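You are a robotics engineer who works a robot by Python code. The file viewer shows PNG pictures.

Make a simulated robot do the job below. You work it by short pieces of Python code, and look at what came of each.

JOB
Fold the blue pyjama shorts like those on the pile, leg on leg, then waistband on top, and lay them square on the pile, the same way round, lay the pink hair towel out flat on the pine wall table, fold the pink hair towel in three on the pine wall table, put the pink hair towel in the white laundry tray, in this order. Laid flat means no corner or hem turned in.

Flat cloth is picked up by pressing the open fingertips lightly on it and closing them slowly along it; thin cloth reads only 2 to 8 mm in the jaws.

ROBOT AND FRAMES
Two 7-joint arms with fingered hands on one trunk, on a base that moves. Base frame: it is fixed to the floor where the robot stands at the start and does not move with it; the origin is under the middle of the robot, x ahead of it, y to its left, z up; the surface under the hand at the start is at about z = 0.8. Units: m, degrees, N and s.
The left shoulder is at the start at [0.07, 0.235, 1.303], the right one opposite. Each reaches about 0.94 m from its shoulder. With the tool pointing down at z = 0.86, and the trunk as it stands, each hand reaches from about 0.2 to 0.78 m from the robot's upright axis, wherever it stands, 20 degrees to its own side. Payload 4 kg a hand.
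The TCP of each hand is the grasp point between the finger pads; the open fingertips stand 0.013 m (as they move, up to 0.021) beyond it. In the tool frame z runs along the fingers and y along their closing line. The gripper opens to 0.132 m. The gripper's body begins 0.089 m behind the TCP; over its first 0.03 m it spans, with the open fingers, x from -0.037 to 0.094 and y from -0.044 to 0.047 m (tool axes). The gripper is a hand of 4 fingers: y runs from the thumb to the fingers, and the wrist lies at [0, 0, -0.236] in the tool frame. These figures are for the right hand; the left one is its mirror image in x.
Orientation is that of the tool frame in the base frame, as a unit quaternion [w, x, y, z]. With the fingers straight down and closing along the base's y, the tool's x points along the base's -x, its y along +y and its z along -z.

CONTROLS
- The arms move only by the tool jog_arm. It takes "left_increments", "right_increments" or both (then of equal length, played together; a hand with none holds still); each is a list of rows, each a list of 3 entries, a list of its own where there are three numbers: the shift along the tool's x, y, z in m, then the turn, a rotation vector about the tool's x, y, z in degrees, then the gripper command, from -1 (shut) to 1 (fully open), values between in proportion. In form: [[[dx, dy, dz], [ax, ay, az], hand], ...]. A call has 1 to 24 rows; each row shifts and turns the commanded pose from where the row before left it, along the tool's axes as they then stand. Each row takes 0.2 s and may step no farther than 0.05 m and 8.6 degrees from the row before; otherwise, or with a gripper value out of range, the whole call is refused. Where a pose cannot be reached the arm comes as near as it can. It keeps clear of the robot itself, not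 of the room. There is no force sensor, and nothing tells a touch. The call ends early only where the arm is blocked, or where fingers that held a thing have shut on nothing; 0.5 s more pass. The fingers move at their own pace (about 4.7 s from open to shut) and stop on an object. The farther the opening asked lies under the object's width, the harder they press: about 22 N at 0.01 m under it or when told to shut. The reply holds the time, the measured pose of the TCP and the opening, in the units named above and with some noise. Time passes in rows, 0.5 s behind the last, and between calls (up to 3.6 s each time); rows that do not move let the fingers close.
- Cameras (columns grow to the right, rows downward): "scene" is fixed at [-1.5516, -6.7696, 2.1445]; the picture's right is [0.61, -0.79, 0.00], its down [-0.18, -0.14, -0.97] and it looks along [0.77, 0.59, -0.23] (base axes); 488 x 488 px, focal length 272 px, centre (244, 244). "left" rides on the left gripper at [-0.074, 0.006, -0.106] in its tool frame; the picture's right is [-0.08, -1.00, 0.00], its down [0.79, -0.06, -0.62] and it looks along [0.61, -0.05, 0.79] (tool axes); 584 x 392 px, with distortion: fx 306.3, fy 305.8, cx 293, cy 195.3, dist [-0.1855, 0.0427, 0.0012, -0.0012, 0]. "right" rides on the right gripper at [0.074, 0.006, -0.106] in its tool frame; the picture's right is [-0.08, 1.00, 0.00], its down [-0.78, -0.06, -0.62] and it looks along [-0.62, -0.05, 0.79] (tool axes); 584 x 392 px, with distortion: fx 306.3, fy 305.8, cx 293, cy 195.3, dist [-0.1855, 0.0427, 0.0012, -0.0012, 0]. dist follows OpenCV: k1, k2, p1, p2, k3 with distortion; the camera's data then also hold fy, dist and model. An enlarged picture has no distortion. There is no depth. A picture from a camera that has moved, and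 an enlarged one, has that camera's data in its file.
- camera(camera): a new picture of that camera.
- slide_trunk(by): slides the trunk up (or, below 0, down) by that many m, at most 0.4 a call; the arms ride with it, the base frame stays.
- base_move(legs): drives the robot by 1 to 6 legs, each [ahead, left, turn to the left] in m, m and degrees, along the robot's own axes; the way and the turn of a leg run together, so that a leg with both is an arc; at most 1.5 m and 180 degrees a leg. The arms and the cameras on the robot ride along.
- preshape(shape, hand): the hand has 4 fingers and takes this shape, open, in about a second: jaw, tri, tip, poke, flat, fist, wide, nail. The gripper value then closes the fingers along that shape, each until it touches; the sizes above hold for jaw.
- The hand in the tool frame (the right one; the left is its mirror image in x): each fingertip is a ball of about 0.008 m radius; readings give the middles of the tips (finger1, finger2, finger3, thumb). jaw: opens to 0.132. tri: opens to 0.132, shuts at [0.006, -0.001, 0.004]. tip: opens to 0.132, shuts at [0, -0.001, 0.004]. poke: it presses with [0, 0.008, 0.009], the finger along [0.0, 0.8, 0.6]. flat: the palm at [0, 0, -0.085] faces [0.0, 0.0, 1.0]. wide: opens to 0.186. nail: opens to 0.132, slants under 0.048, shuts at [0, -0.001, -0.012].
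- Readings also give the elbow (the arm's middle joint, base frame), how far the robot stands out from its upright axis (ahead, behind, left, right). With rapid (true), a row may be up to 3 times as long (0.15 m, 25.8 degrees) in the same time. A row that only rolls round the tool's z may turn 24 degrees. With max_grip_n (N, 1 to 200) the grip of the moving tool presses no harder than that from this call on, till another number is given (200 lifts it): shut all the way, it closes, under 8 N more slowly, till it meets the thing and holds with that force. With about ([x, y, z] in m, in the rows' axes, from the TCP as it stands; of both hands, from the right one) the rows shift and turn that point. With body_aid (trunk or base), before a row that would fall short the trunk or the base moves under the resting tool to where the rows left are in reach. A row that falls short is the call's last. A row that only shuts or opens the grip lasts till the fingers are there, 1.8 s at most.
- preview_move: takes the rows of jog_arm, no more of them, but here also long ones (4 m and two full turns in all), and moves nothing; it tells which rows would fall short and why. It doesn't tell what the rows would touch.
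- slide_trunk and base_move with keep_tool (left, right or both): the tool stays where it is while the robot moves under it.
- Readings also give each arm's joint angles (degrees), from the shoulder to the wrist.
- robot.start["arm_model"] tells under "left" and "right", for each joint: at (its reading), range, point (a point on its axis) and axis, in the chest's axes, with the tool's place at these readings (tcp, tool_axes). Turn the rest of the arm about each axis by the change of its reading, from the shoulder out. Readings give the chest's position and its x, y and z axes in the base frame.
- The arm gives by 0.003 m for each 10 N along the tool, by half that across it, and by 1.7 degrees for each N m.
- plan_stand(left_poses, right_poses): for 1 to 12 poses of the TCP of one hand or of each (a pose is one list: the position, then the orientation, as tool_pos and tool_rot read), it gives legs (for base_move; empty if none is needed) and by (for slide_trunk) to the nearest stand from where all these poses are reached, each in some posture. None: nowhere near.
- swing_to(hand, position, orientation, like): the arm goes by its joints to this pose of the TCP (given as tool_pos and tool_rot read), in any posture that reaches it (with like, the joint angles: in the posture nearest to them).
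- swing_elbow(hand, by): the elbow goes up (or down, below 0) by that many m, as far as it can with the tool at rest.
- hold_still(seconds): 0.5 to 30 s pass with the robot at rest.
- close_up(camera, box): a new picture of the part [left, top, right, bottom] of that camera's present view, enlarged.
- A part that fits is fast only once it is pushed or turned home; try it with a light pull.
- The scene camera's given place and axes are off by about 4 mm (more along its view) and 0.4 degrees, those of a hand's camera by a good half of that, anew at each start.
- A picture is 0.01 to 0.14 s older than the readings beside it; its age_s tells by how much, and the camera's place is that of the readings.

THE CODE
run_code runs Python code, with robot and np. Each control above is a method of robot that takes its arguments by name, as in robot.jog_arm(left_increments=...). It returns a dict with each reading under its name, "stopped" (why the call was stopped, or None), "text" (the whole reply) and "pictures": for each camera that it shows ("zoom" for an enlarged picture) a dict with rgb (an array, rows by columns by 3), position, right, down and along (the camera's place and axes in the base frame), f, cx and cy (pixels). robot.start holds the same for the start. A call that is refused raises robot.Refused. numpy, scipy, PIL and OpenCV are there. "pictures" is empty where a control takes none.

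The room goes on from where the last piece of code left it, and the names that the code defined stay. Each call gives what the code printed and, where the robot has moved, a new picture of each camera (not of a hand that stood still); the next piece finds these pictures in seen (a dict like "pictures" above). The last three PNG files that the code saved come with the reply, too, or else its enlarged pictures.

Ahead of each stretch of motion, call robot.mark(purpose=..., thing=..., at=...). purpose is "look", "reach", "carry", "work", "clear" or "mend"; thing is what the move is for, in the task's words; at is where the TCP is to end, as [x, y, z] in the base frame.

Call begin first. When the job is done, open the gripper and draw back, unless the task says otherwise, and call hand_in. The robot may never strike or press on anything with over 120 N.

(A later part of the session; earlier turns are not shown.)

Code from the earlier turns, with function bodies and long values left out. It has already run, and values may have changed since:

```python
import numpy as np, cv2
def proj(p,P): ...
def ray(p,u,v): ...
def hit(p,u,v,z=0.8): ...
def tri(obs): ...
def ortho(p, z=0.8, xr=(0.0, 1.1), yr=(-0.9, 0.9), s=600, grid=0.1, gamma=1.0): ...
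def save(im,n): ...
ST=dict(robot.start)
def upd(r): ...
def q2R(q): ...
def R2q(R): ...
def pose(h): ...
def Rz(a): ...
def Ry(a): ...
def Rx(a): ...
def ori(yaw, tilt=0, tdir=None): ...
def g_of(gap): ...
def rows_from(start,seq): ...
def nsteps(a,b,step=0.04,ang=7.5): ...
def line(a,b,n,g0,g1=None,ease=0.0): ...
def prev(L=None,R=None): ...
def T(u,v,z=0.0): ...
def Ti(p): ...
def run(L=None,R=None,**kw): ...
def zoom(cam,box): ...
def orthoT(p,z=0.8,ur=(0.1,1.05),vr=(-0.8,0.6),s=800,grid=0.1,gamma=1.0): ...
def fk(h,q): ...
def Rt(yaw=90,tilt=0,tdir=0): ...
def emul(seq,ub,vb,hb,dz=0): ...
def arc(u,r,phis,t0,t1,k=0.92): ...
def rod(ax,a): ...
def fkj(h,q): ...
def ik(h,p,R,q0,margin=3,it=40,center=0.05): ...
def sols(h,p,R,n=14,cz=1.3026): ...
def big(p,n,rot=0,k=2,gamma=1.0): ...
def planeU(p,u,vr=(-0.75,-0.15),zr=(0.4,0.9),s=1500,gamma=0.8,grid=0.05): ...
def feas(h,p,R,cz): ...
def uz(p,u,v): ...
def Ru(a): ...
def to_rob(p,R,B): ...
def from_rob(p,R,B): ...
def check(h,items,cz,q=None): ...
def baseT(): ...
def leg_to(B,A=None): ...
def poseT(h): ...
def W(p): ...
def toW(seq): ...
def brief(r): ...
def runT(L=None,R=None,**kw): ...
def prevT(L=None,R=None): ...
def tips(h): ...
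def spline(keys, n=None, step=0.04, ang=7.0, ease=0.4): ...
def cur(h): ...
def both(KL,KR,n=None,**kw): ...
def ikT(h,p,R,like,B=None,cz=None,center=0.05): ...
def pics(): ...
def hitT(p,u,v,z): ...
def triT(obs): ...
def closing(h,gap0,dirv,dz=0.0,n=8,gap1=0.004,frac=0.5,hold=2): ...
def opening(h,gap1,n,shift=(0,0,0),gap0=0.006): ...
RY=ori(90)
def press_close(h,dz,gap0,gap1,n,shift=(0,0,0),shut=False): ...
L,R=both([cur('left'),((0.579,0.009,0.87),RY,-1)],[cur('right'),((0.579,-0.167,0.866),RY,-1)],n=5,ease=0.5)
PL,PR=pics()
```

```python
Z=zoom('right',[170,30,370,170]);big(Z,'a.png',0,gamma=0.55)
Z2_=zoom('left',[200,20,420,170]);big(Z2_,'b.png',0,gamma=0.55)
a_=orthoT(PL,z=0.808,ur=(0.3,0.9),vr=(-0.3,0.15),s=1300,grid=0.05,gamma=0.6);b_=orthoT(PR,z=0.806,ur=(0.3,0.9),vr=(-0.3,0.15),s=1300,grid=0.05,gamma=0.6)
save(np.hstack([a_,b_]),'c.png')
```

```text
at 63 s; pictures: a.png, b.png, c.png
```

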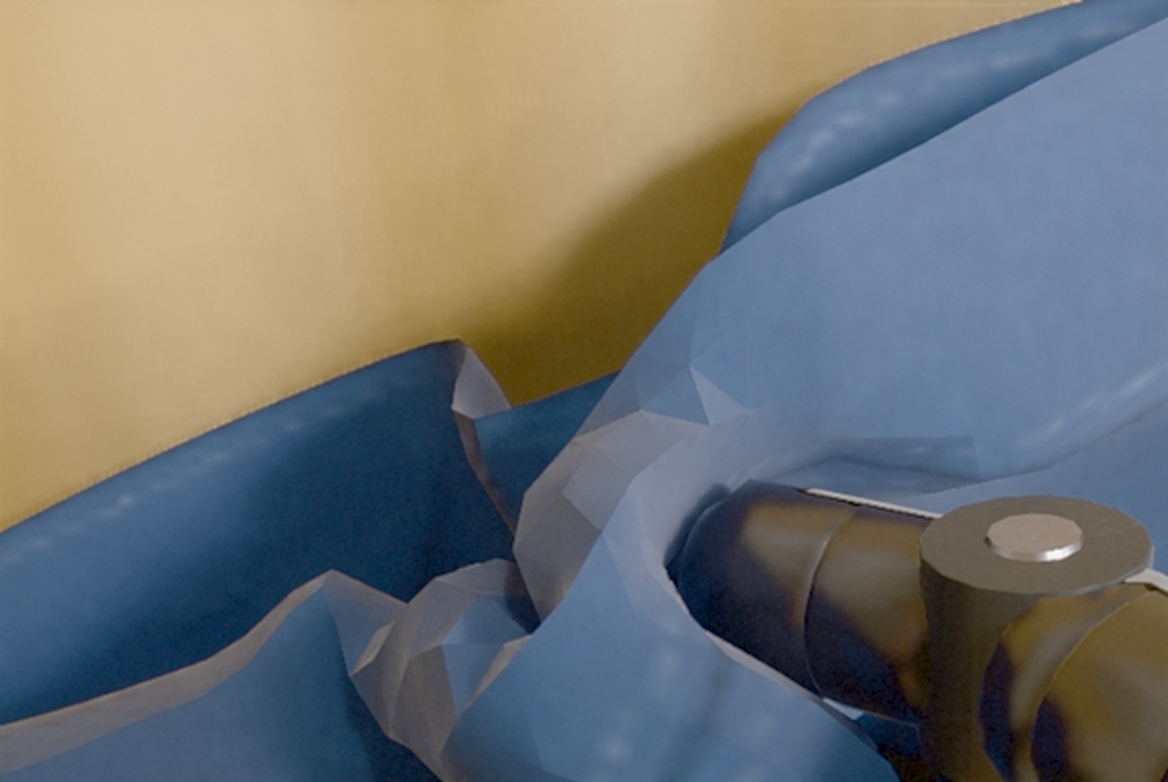

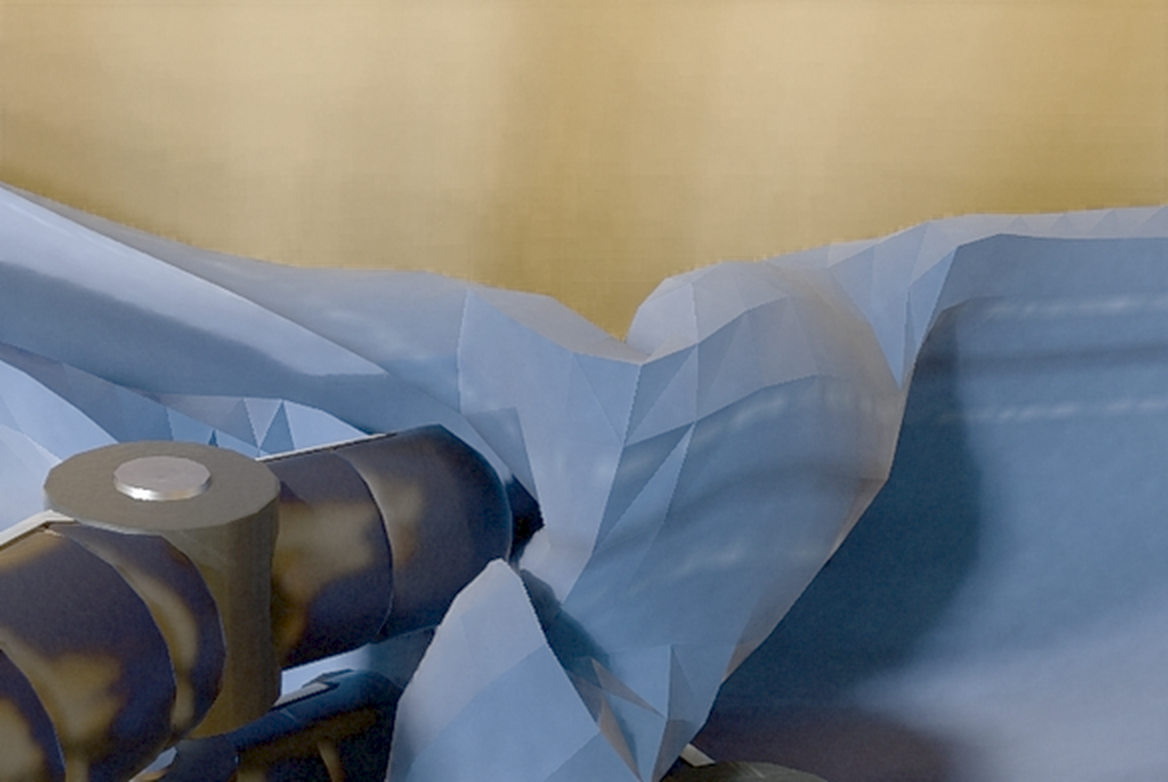

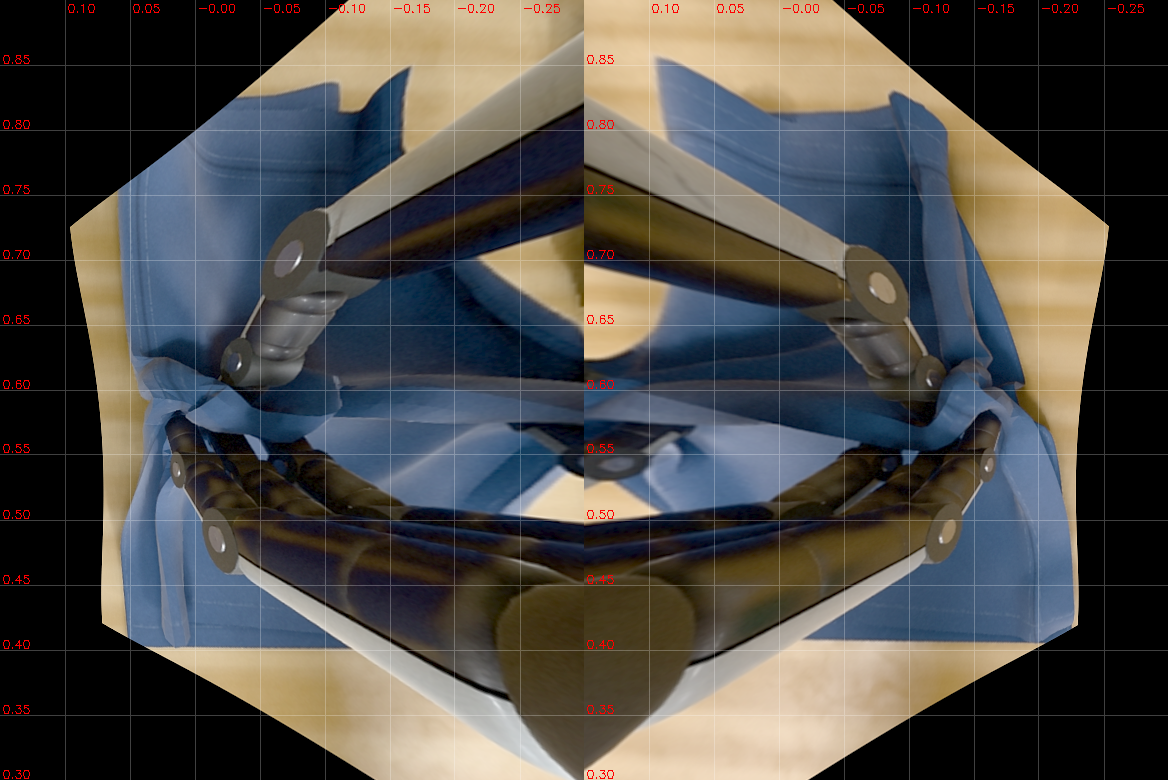

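```python
PLa,PRa=PL,PR
L,R=both([cur('left'),((0.579,0.010,0.92),RY,-1)],[cur('right'),((0.579,-0.168,0.916),RY,-1)],n=5,ease=0.5)
r=runT(L,R)
print(ST['left_fingertips'],ST['right_fingertips'])
PL,PR=pics()
big(PL,'a.png',gamma=0.6);big(PR,'b.png',0,gamma=0.6)
Z=zoom('right',[170,0,400,170]);big(Z,'c.png',0,gamma=0.55)
```

```text
t 64.1 stopped None
  left uvz [0.579  0.0099 0.9213] z-axis [ 0.  0. -1.] y-axis [-1.     0.009  0.   ] gap 0.0086 q [103.0, 7.4, -121.4, 64.2, -68.1, 24.0, -32.8] elb [0.35 0.17 1.31]
  right uvz [ 0.5788 -0.1673  0.9162] z-axis [ 0.002 -0.006 -1.   ] y-axis [-1.    -0.    -0.002] gap 0.0019 q [102.9, 7.6, -121.9, 65.0, -67.4, 23.6, -31.0] elb [ 0.35 -0.33  1.31]
  base [-0.065 -0.08   1.   ] chest z 1.2516
[[-0.0226, 0.0099, 0.0032], [0.0004, 0.014, 0.0049], [0.0237, 0.008, 0.0034], [0.0003, -0.0073, 0.0006]] [[0.0229, 0.0041, 0.0031], [0.0004, 0.0136, 0.0061], [-0.0237, 0.0056, 0.003], [0.0004, -0.0045, 0.0005]]
at 64 s; pictures: scene, right, left, a.png, b.png, c.png
```

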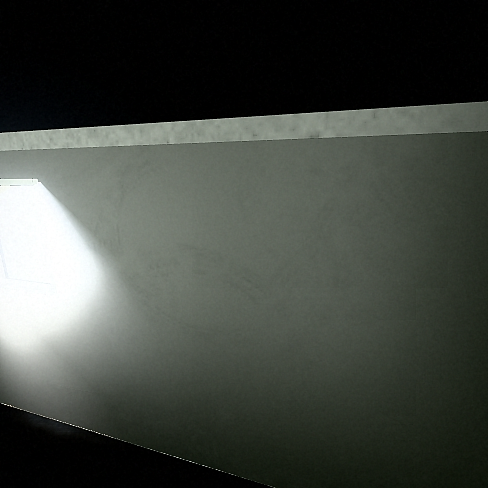

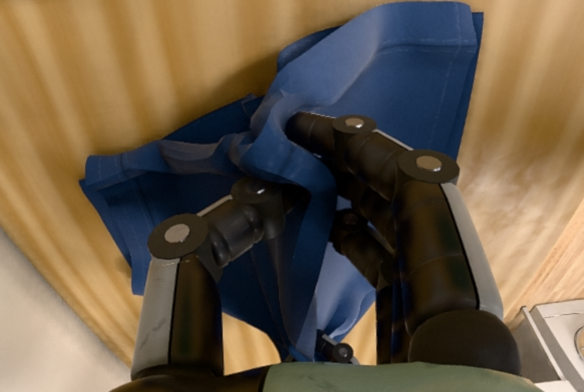

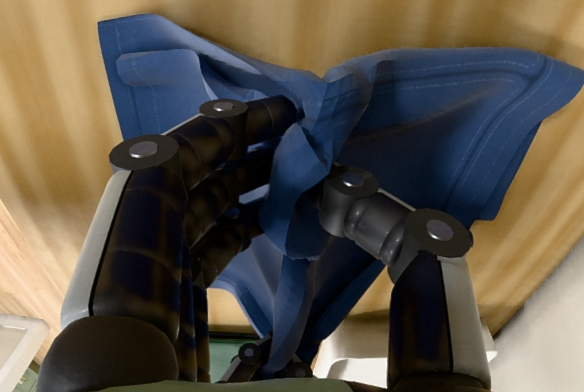

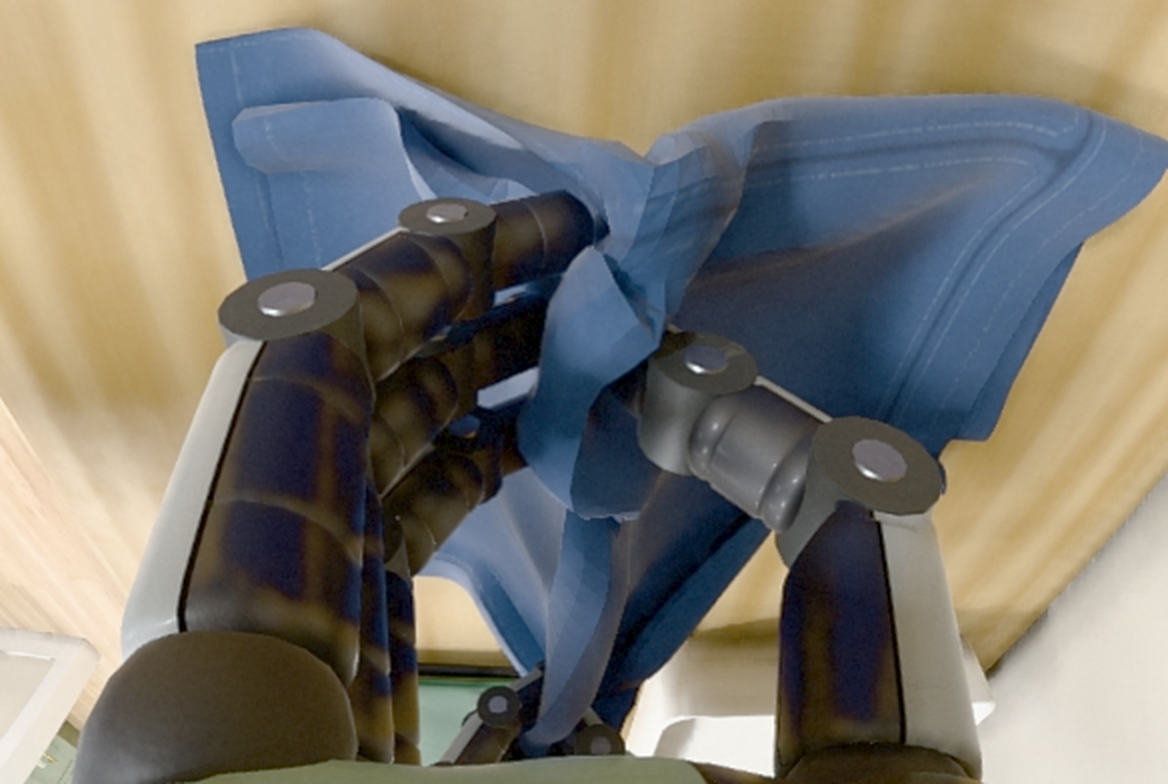

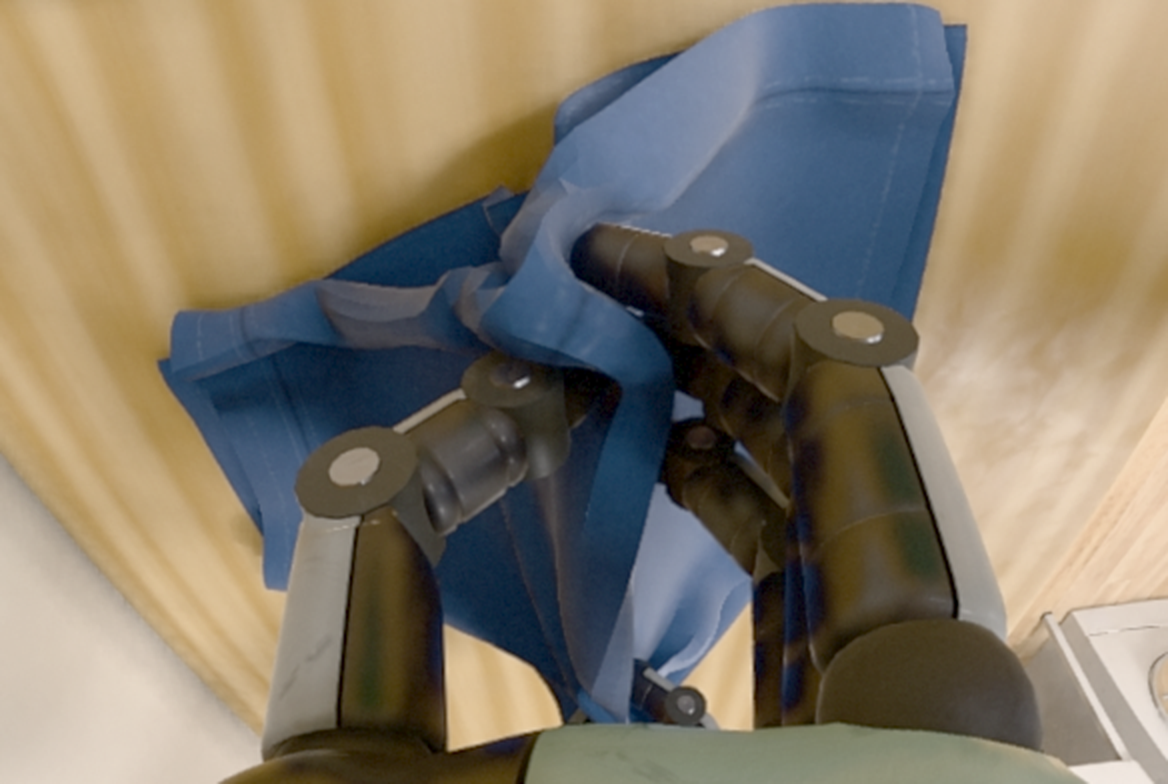

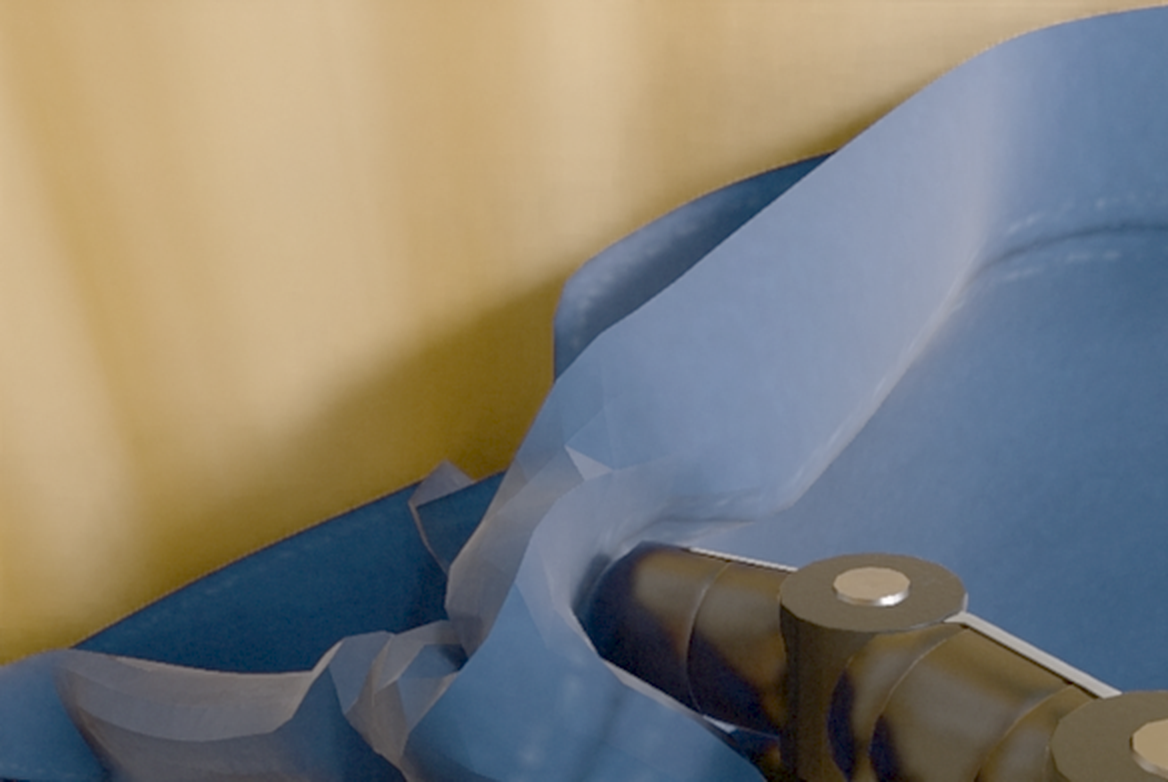

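```python
RY20=ori(90,15,0)
L,R=both([cur('left'),((0.579,0.011,1.125),RY20,-1)],[cur('right'),((0.579,-0.169,1.121),RY20,-1)],n=12,ease=0.5)
r=prevT(L,R)
if 'every row' in r['text']:
    r=runT(L,R)
    print(ST['left_fingertips'],ST['right_fingertips'])
    PL,PR=pics()
    big(PL,'a.png',gamma=0.6);big(PR,'b.png',0,gamma=0.6)
```

```text
every row is in reach
left fingertips at the last pose, as now bent (base frame): [[0.516, 0.246, 1.118], [0.521, 0.224, 1.116], [0.535, 0.204, 1.119], [0.539, 0.231, 1.125]]
right fingertips at the last pose, as now bent (base frame): [[0.605, 0.036, 1.117], [0.588, 0.054, 1.112], [0.587, 0.078, 1.117], [0.603, 0.06, 1.121]]
t 67.0 stopped None
  left uvz [0.5793 0.0104 1.1244] z-axis [ 0.253 -0.006 -0.967] y-axis [-0.967 -0.004 -0.253] gap 0.0057 q [125.8, 14.8, -116.3, 82.1, -71.7, 22.9, -23.7] elb [0.29 0.22 1.44]
  right uvz [ 0.5775 -0.1686  1.1212] z-axis [ 0.256  0.004 -0.967] y-axis [-0.967 -0.006 -0.256] gap 0.0009 q [126.2, 15.3, -117.0, 83.6, -70.9, 22.5, -22.7] elb [ 0.29 -0.38  1.44]
  base [-0.065 -0.08   1.   ] chest z 1.2514
[[-0.0221, 0.0074, 0.0041], [-0.0002, 0.0126, 0.0055], [0.0235, 0.0069, 0.004], [0.0003, -0.0073, 0.0006]] [[0.022, 0.0008, 0.0016], [0.0004, 0.0136, 0.0061], [-0.0237, 0.0056, 0.003], [0.0001, -0.0026, 0.0004]]
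at 67 s; pictures: scene, right, left, a.png, b.png
```

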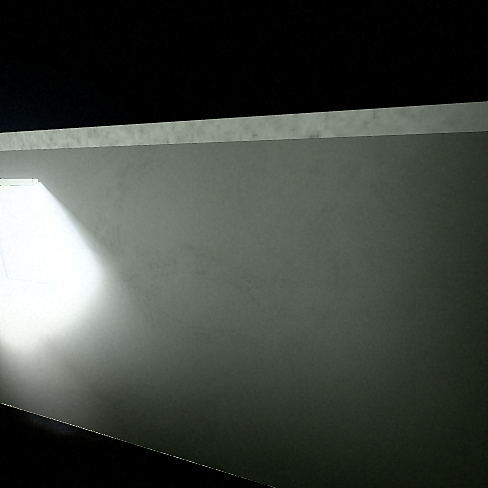

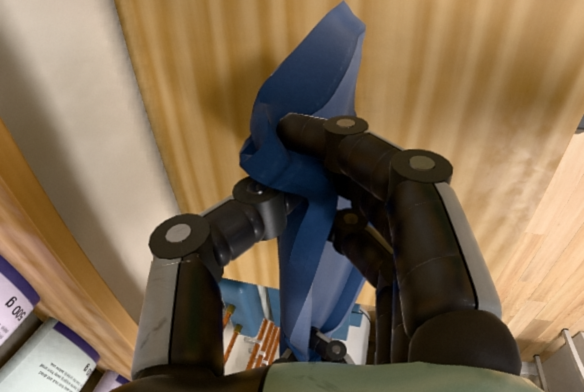

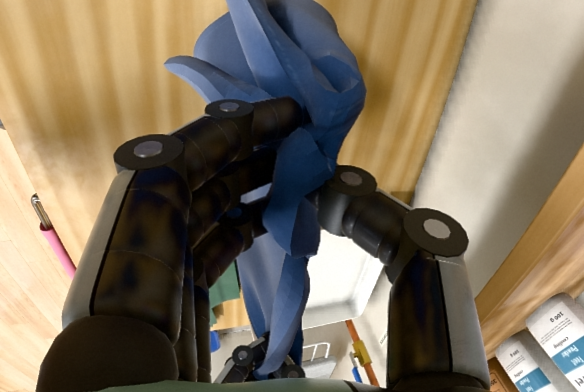

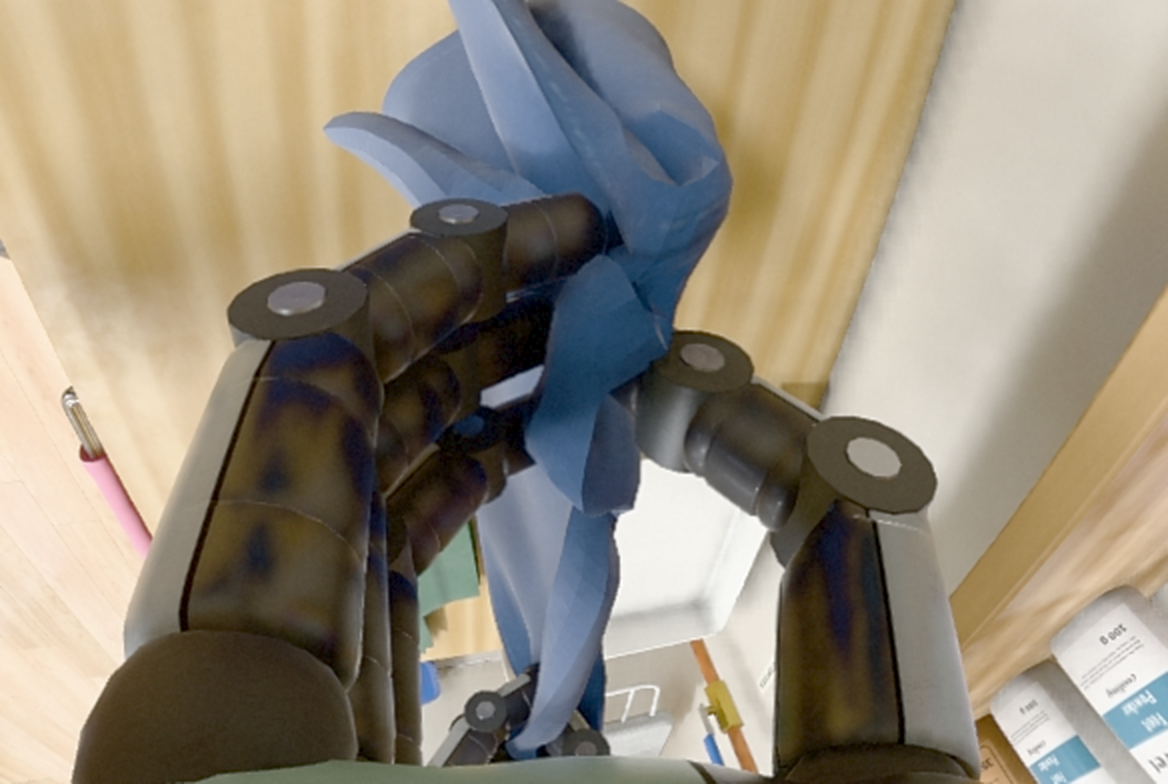

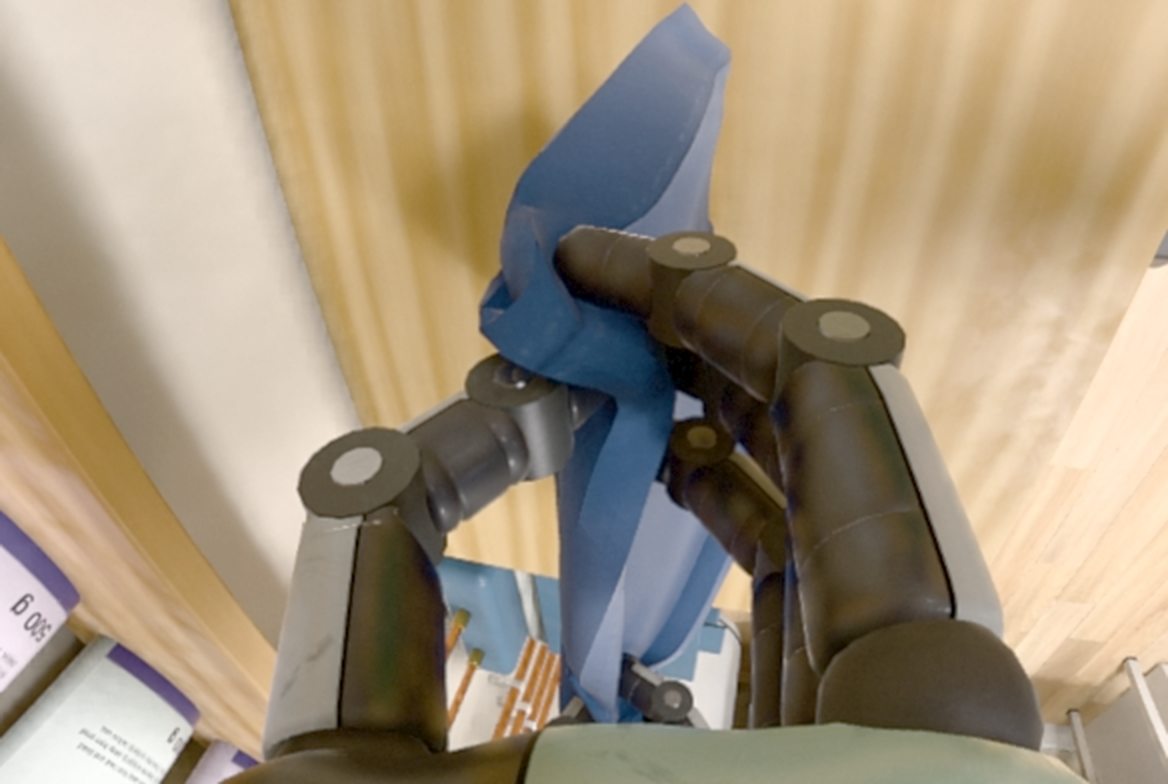

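```python
Z=zoom('right',[170,0,420,170]);big(Z,'a.png',0,gamma=0.55)
Z2_=zoom('left',[130,0,400,170]);big(Z2_,'b.png',0,gamma=0.55)
Z3_=zoom('left',[200,230,360,385]);big(Z3_,'c.png',0,gamma=0.55)
```

```text
at 69 s; pictures: a.png, b.png, c.png
```

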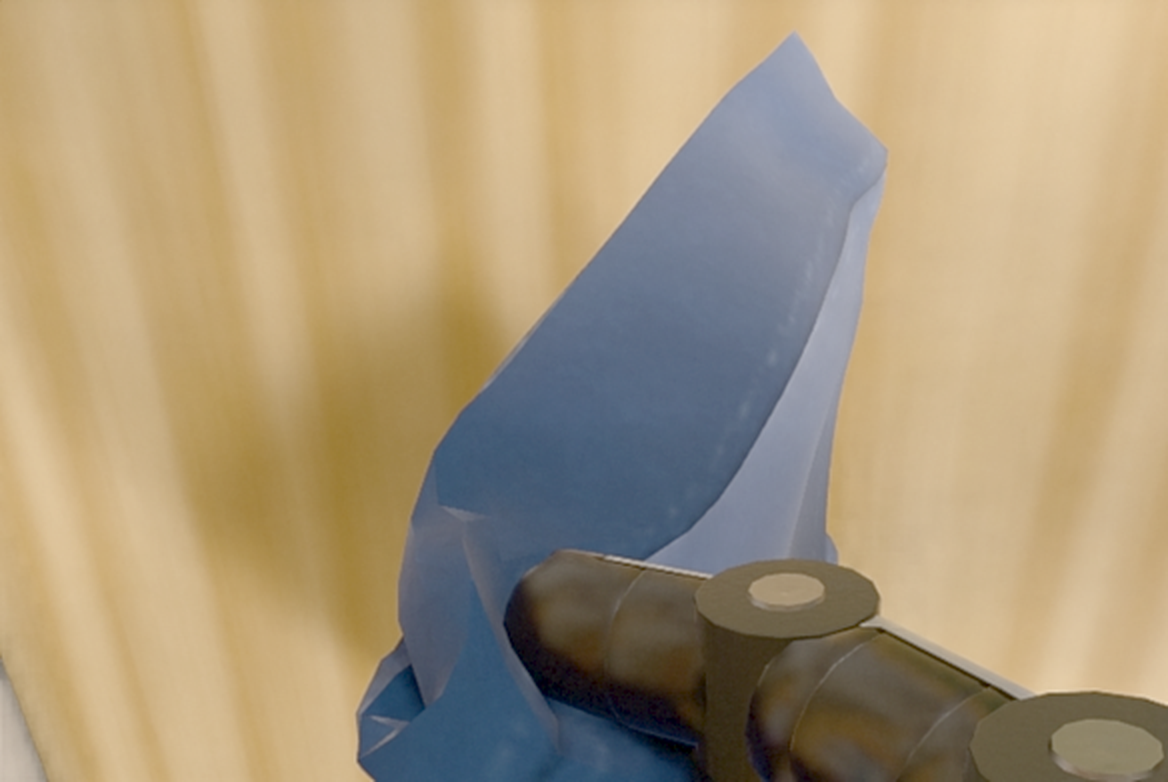

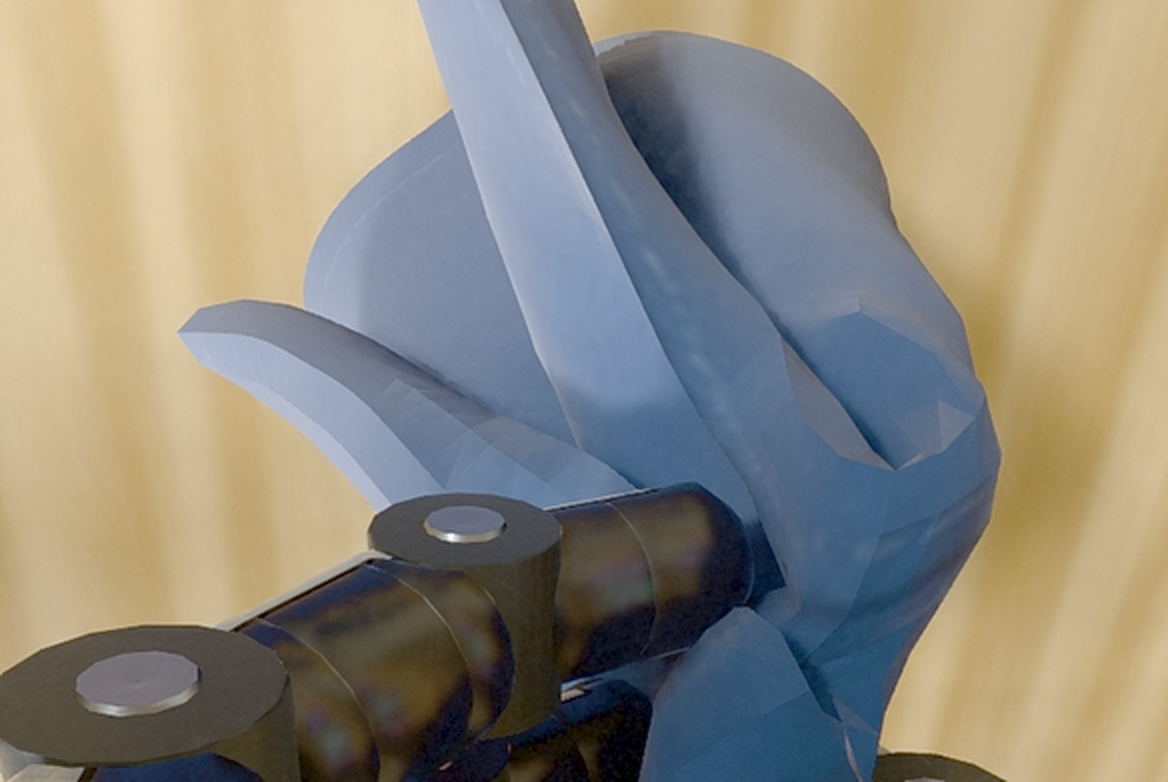

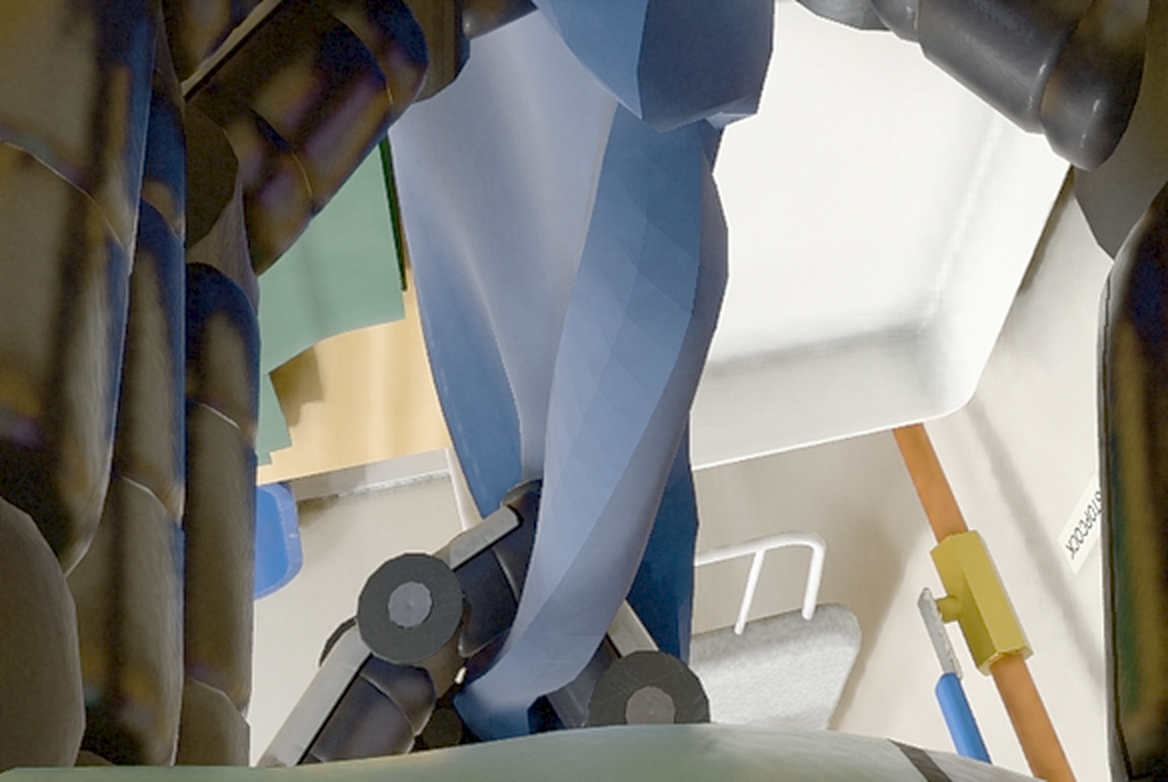

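```python
robot.mark(purpose='look',thing='blue pyjama shorts: is the lower leg still held',at=W((0.578,-0.169,1.121)))
_,R=both(None,[cur('right'),((0.578,-0.169,1.121),Ru(32)@ori(90,10,0),-1)],n=6,ease=0.4)
r=prevT(None,R)
if 'every row' in r['text']:
    r=runT(None,R)
    print(ST['right_fingertips'])
    PL,PR=pics()
    big(PR,'a.png',180,gamma=0.6)
    Z=zoom('right',[170,0,420,170]);big(Z,'b.png',180,gamma=0.55)
```

```text
every row is in reach
right fingertips at the last pose, as now bent (base frame): [[0.606, 0.041, 1.107], [0.587, 0.058, 1.114], [0.588, 0.076, 1.13], [0.603, 0.06, 1.121]]
t 70.5 stopped None
  left uvz [0.5791 0.0094 1.1247] z-axis [ 0.254 -0.008 -0.967] y-axis [-0.967 -0.005 -0.254] gap 0.0055 q [125.8, 14.8, -116.3, 82.1, -71.7, 22.9, -23.7] elb [0.29 0.22 1.44]
  right uvz [ 0.5782 -0.1704  1.1204] z-axis [ 0.179  0.518 -0.836] y-axis [-0.984  0.096 -0.151] gap 0.0004 q [115.6, 37.6, -106.7, 89.0, -54.5, 28.5, -23.2] elb [ 0.28 -0.5   1.37]
  base [-0.065 -0.08   1.   ] chest z 1.2514
[[0.0227, -0.001, 0.001], [0.0004, 0.0136, 0.0061], [-0.0231, 0.0068, 0.0053], [0.0002, -0.0032, 0.0]]
at 71 s; pictures: scene, right, a.png, b.png
```

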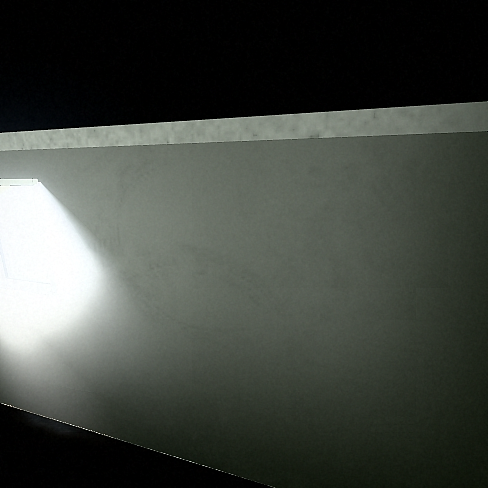

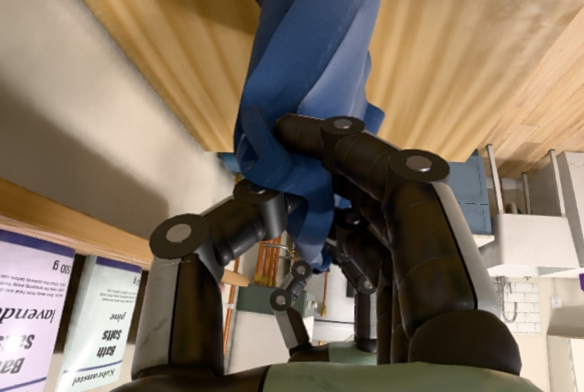

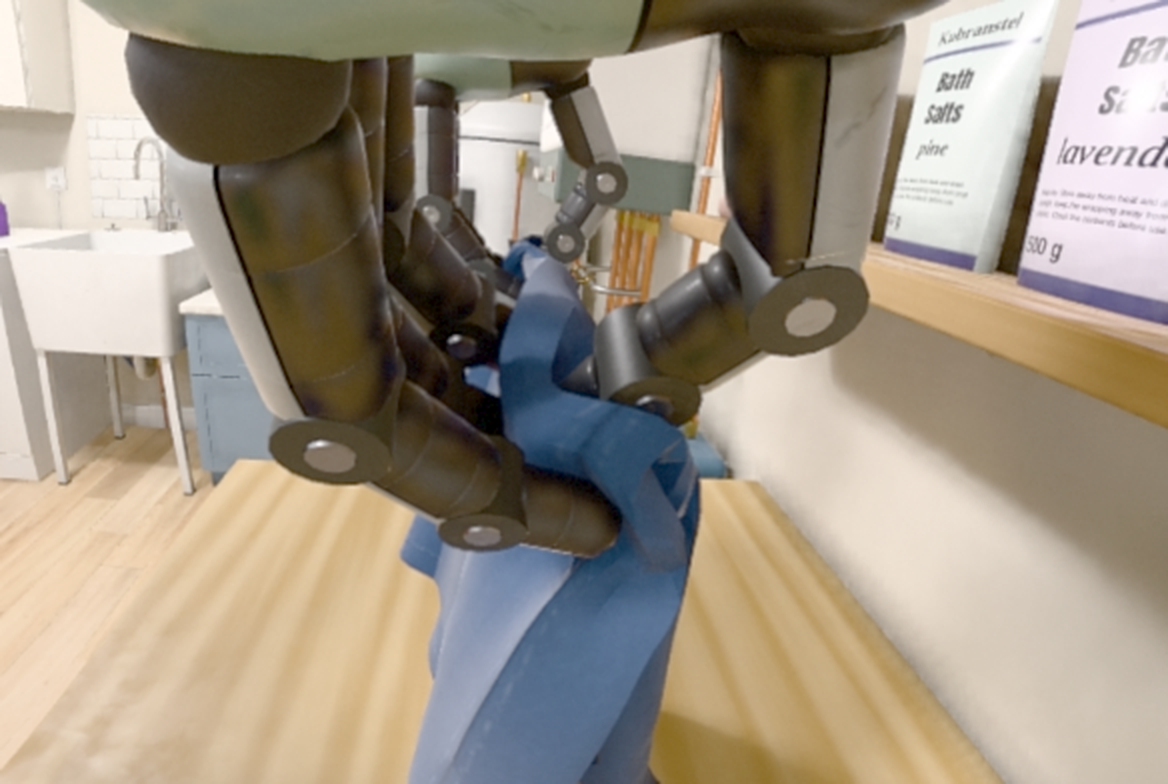

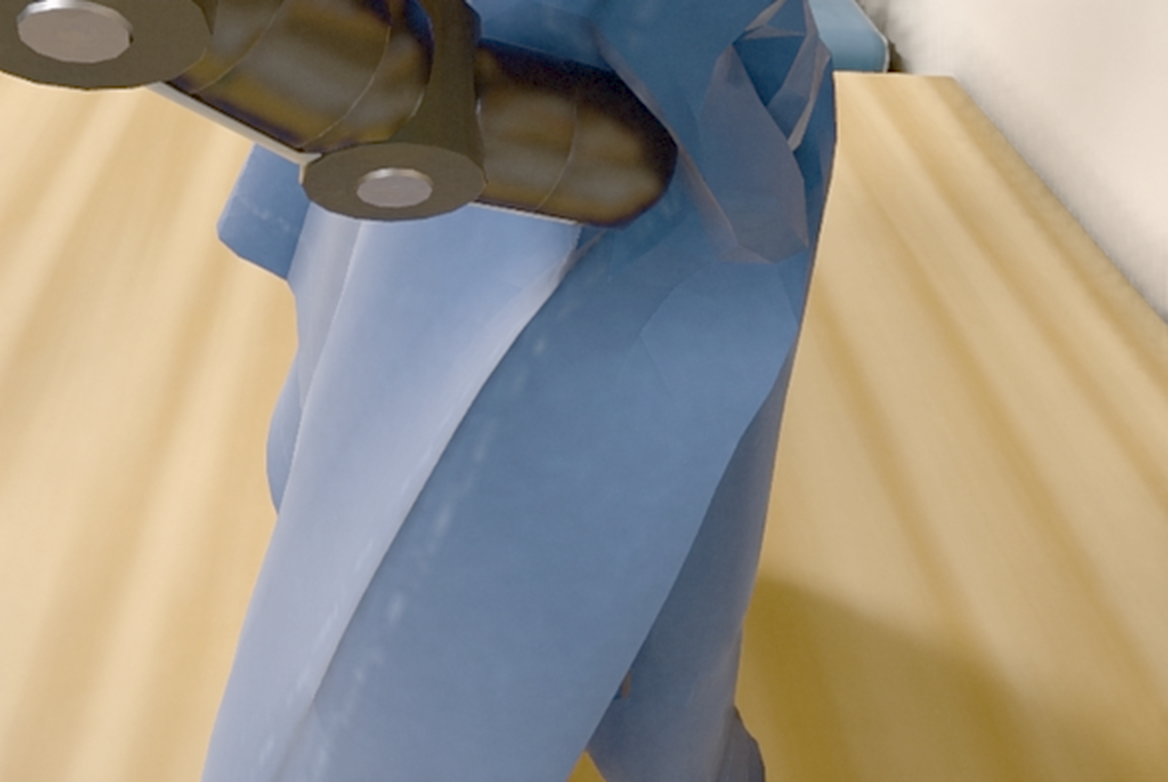

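```python
robot.mark(purpose='mend',thing='blue pyjama shorts: lay them back on the table',at=W((0.37,-0.08,0.85)))
def pair(keys,vl,vr,g=-1,dzr=-0.004):
    KL=[cur('left')]+[((u,vl,z),ori(90,t,0),g) for u,z,t in keys]
    KR=[cur('right')]+[((u,vr,z+dzr),ori(90,t,0),g) for u,z,t in keys]
    return KL,KR
KL,KR=pair([(0.645,1.095,20),(0.63,1.05,22),(0.50,0.94,30),(0.41,0.875,36),(0.365,0.85,38)],0.011,-0.169)
L,R=both(KL,KR,n=22,ease=0.3)
r=prevT(L,R)
if 'every row' in r['text']:
    r=runT(L,R)
    print(ST['left_fingertips'],ST['right_fingertips'])
    PL,PR=pics()
    big(PL,'a.png',gamma=0.6);big(PR,'b.png',0,gamma=0.6)
    a_=orthoT(PL,z=0.812,ur=(0.25,0.85),vr=(-0.3,0.15),s=1300,grid=0.05,gamma=0.6);b_=orthoT(PR,z=0.812,ur=(0.25,0.85),vr=(-0.3,0.15),s=1300,grid=0.05,gamma=0.6)
    save(np.hstack([a_,b_]),'c.png')
```

```text
left hand would fall short: row 22 (row 22: the arm would meet the other arm; short by 0.012 m and 0.0 degrees; another posture of the arm reaches the last pose; with body_aid the robot looks for a place from which the rows are in reach)
left fingertips at the last pose, as now bent (base frame): [[0.322, 0.172, 0.842], [0.327, 0.149, 0.837], [0.339, 0.129, 0.842], [0.339, 0.154, 0.853]]
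right fingertips at the last pose, as now bent (base frame): [[0.412, -0.039, 0.845], [0.396, -0.021, 0.832], [0.392, 0.002, 0.837], [0.405, -0.018, 0.847]]
at 71 s; pictures: scene
```

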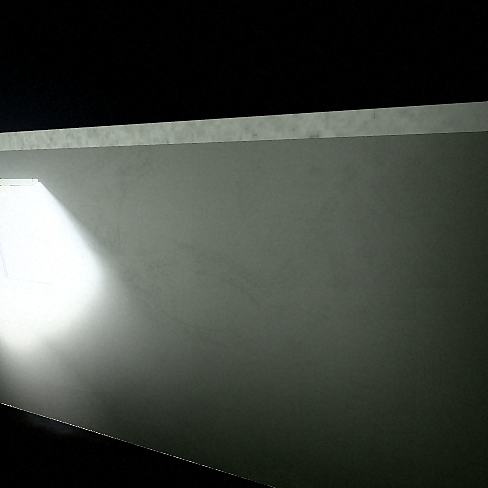

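```python
def pair(keys,vl,vr,g=-1,dzr=-0.004,splay=8):
    KL=[cur('left')]+[((u,vl,z),Ru(-splay)@ori(90,t,0),g) for u,z,t in keys]
    KR=[cur('right')]+[((u,vr,z+dzr),Ru(splay)@ori(90,t,0),g) for u,z,t in keys]
    return KL,KR
KL,KR=pair([(0.645,1.095,20),(0.63,1.05,22),(0.50,0.94,30),(0.41,0.875,35),(0.365,0.852,36)],0.011,-0.169)
L,R=both(KL,KR,n=22,ease=0.3)
r=prevT(L,R)
if 'every row' in r['text']:
    r=runT(L,R)
    print(ST['left_fingertips'],ST['right_fingertips'])
    PL,PR=pics()
    big(PL,'a.png',gamma=0.6);big(PR,'b.png',0,gamma=0.6)
    a_=orthoT(PL,z=0.812,ur=(0.25,0.85),vr=(-0.3,0.15),s=1300,grid=0.05,gamma=0.6);b_=orthoT(PR,z=0.812,ur=(0.25,0.85),vr=(-0.3,0.15),s=1300,grid=0.05,gamma=0.6)
    save(np.hstack([a_,b_]),'c.png')
```

```text
every row is in reach
left fingertips at the last pose, as now bent (base frame): [[0.322, 0.17, 0.841], [0.327, 0.147, 0.84], [0.339, 0.128, 0.847], [0.339, 0.154, 0.855]]
right fingertips at the last pose, as now bent (base frame): [[0.412, -0.039, 0.844], [0.395, -0.02, 0.835], [0.391, 0.002, 0.843], [0.405, -0.018, 0.85]]
t 76.0 stopped None
  left uvz [0.3671 0.0142 0.8529] z-axis [ 0.589 -0.107 -0.801] y-axis [-0.808 -0.076 -0.584] gap 0.0046 q [94.0, 19.2, -127.0, 134.0, -68.3, -57.4, 25.3] elb [0.34 0.25 1.26]
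  right uvz [ 0.3666 -0.1672  0.8479] z-axis [ 0.593  0.123 -0.796] y-axis [-0.805  0.082 -0.587] gap 0.0002 q [93.2, 18.1, -127.5, 133.3, -67.8, -58.7, 26.6] elb [ 0.35 -0.4   1.25]
  base [-0.065 -0.08   1.   ] chest z 1.2523
[[-0.0231, 0.0055, 0.0043], [0.0001, 0.0126, 0.0066], [0.0235, 0.0069, 0.004], [0.0003, -0.0073, 0.0006]] [[0.0227, -0.001, 0.001], [0.0004, 0.0136, 0.0061], [-0.0224, 0.0057, 0.0029], [-0.0002, -0.003, 0.0007]]
at 76 s; pictures: scene, right, left, a.png, b.png, c.png
```

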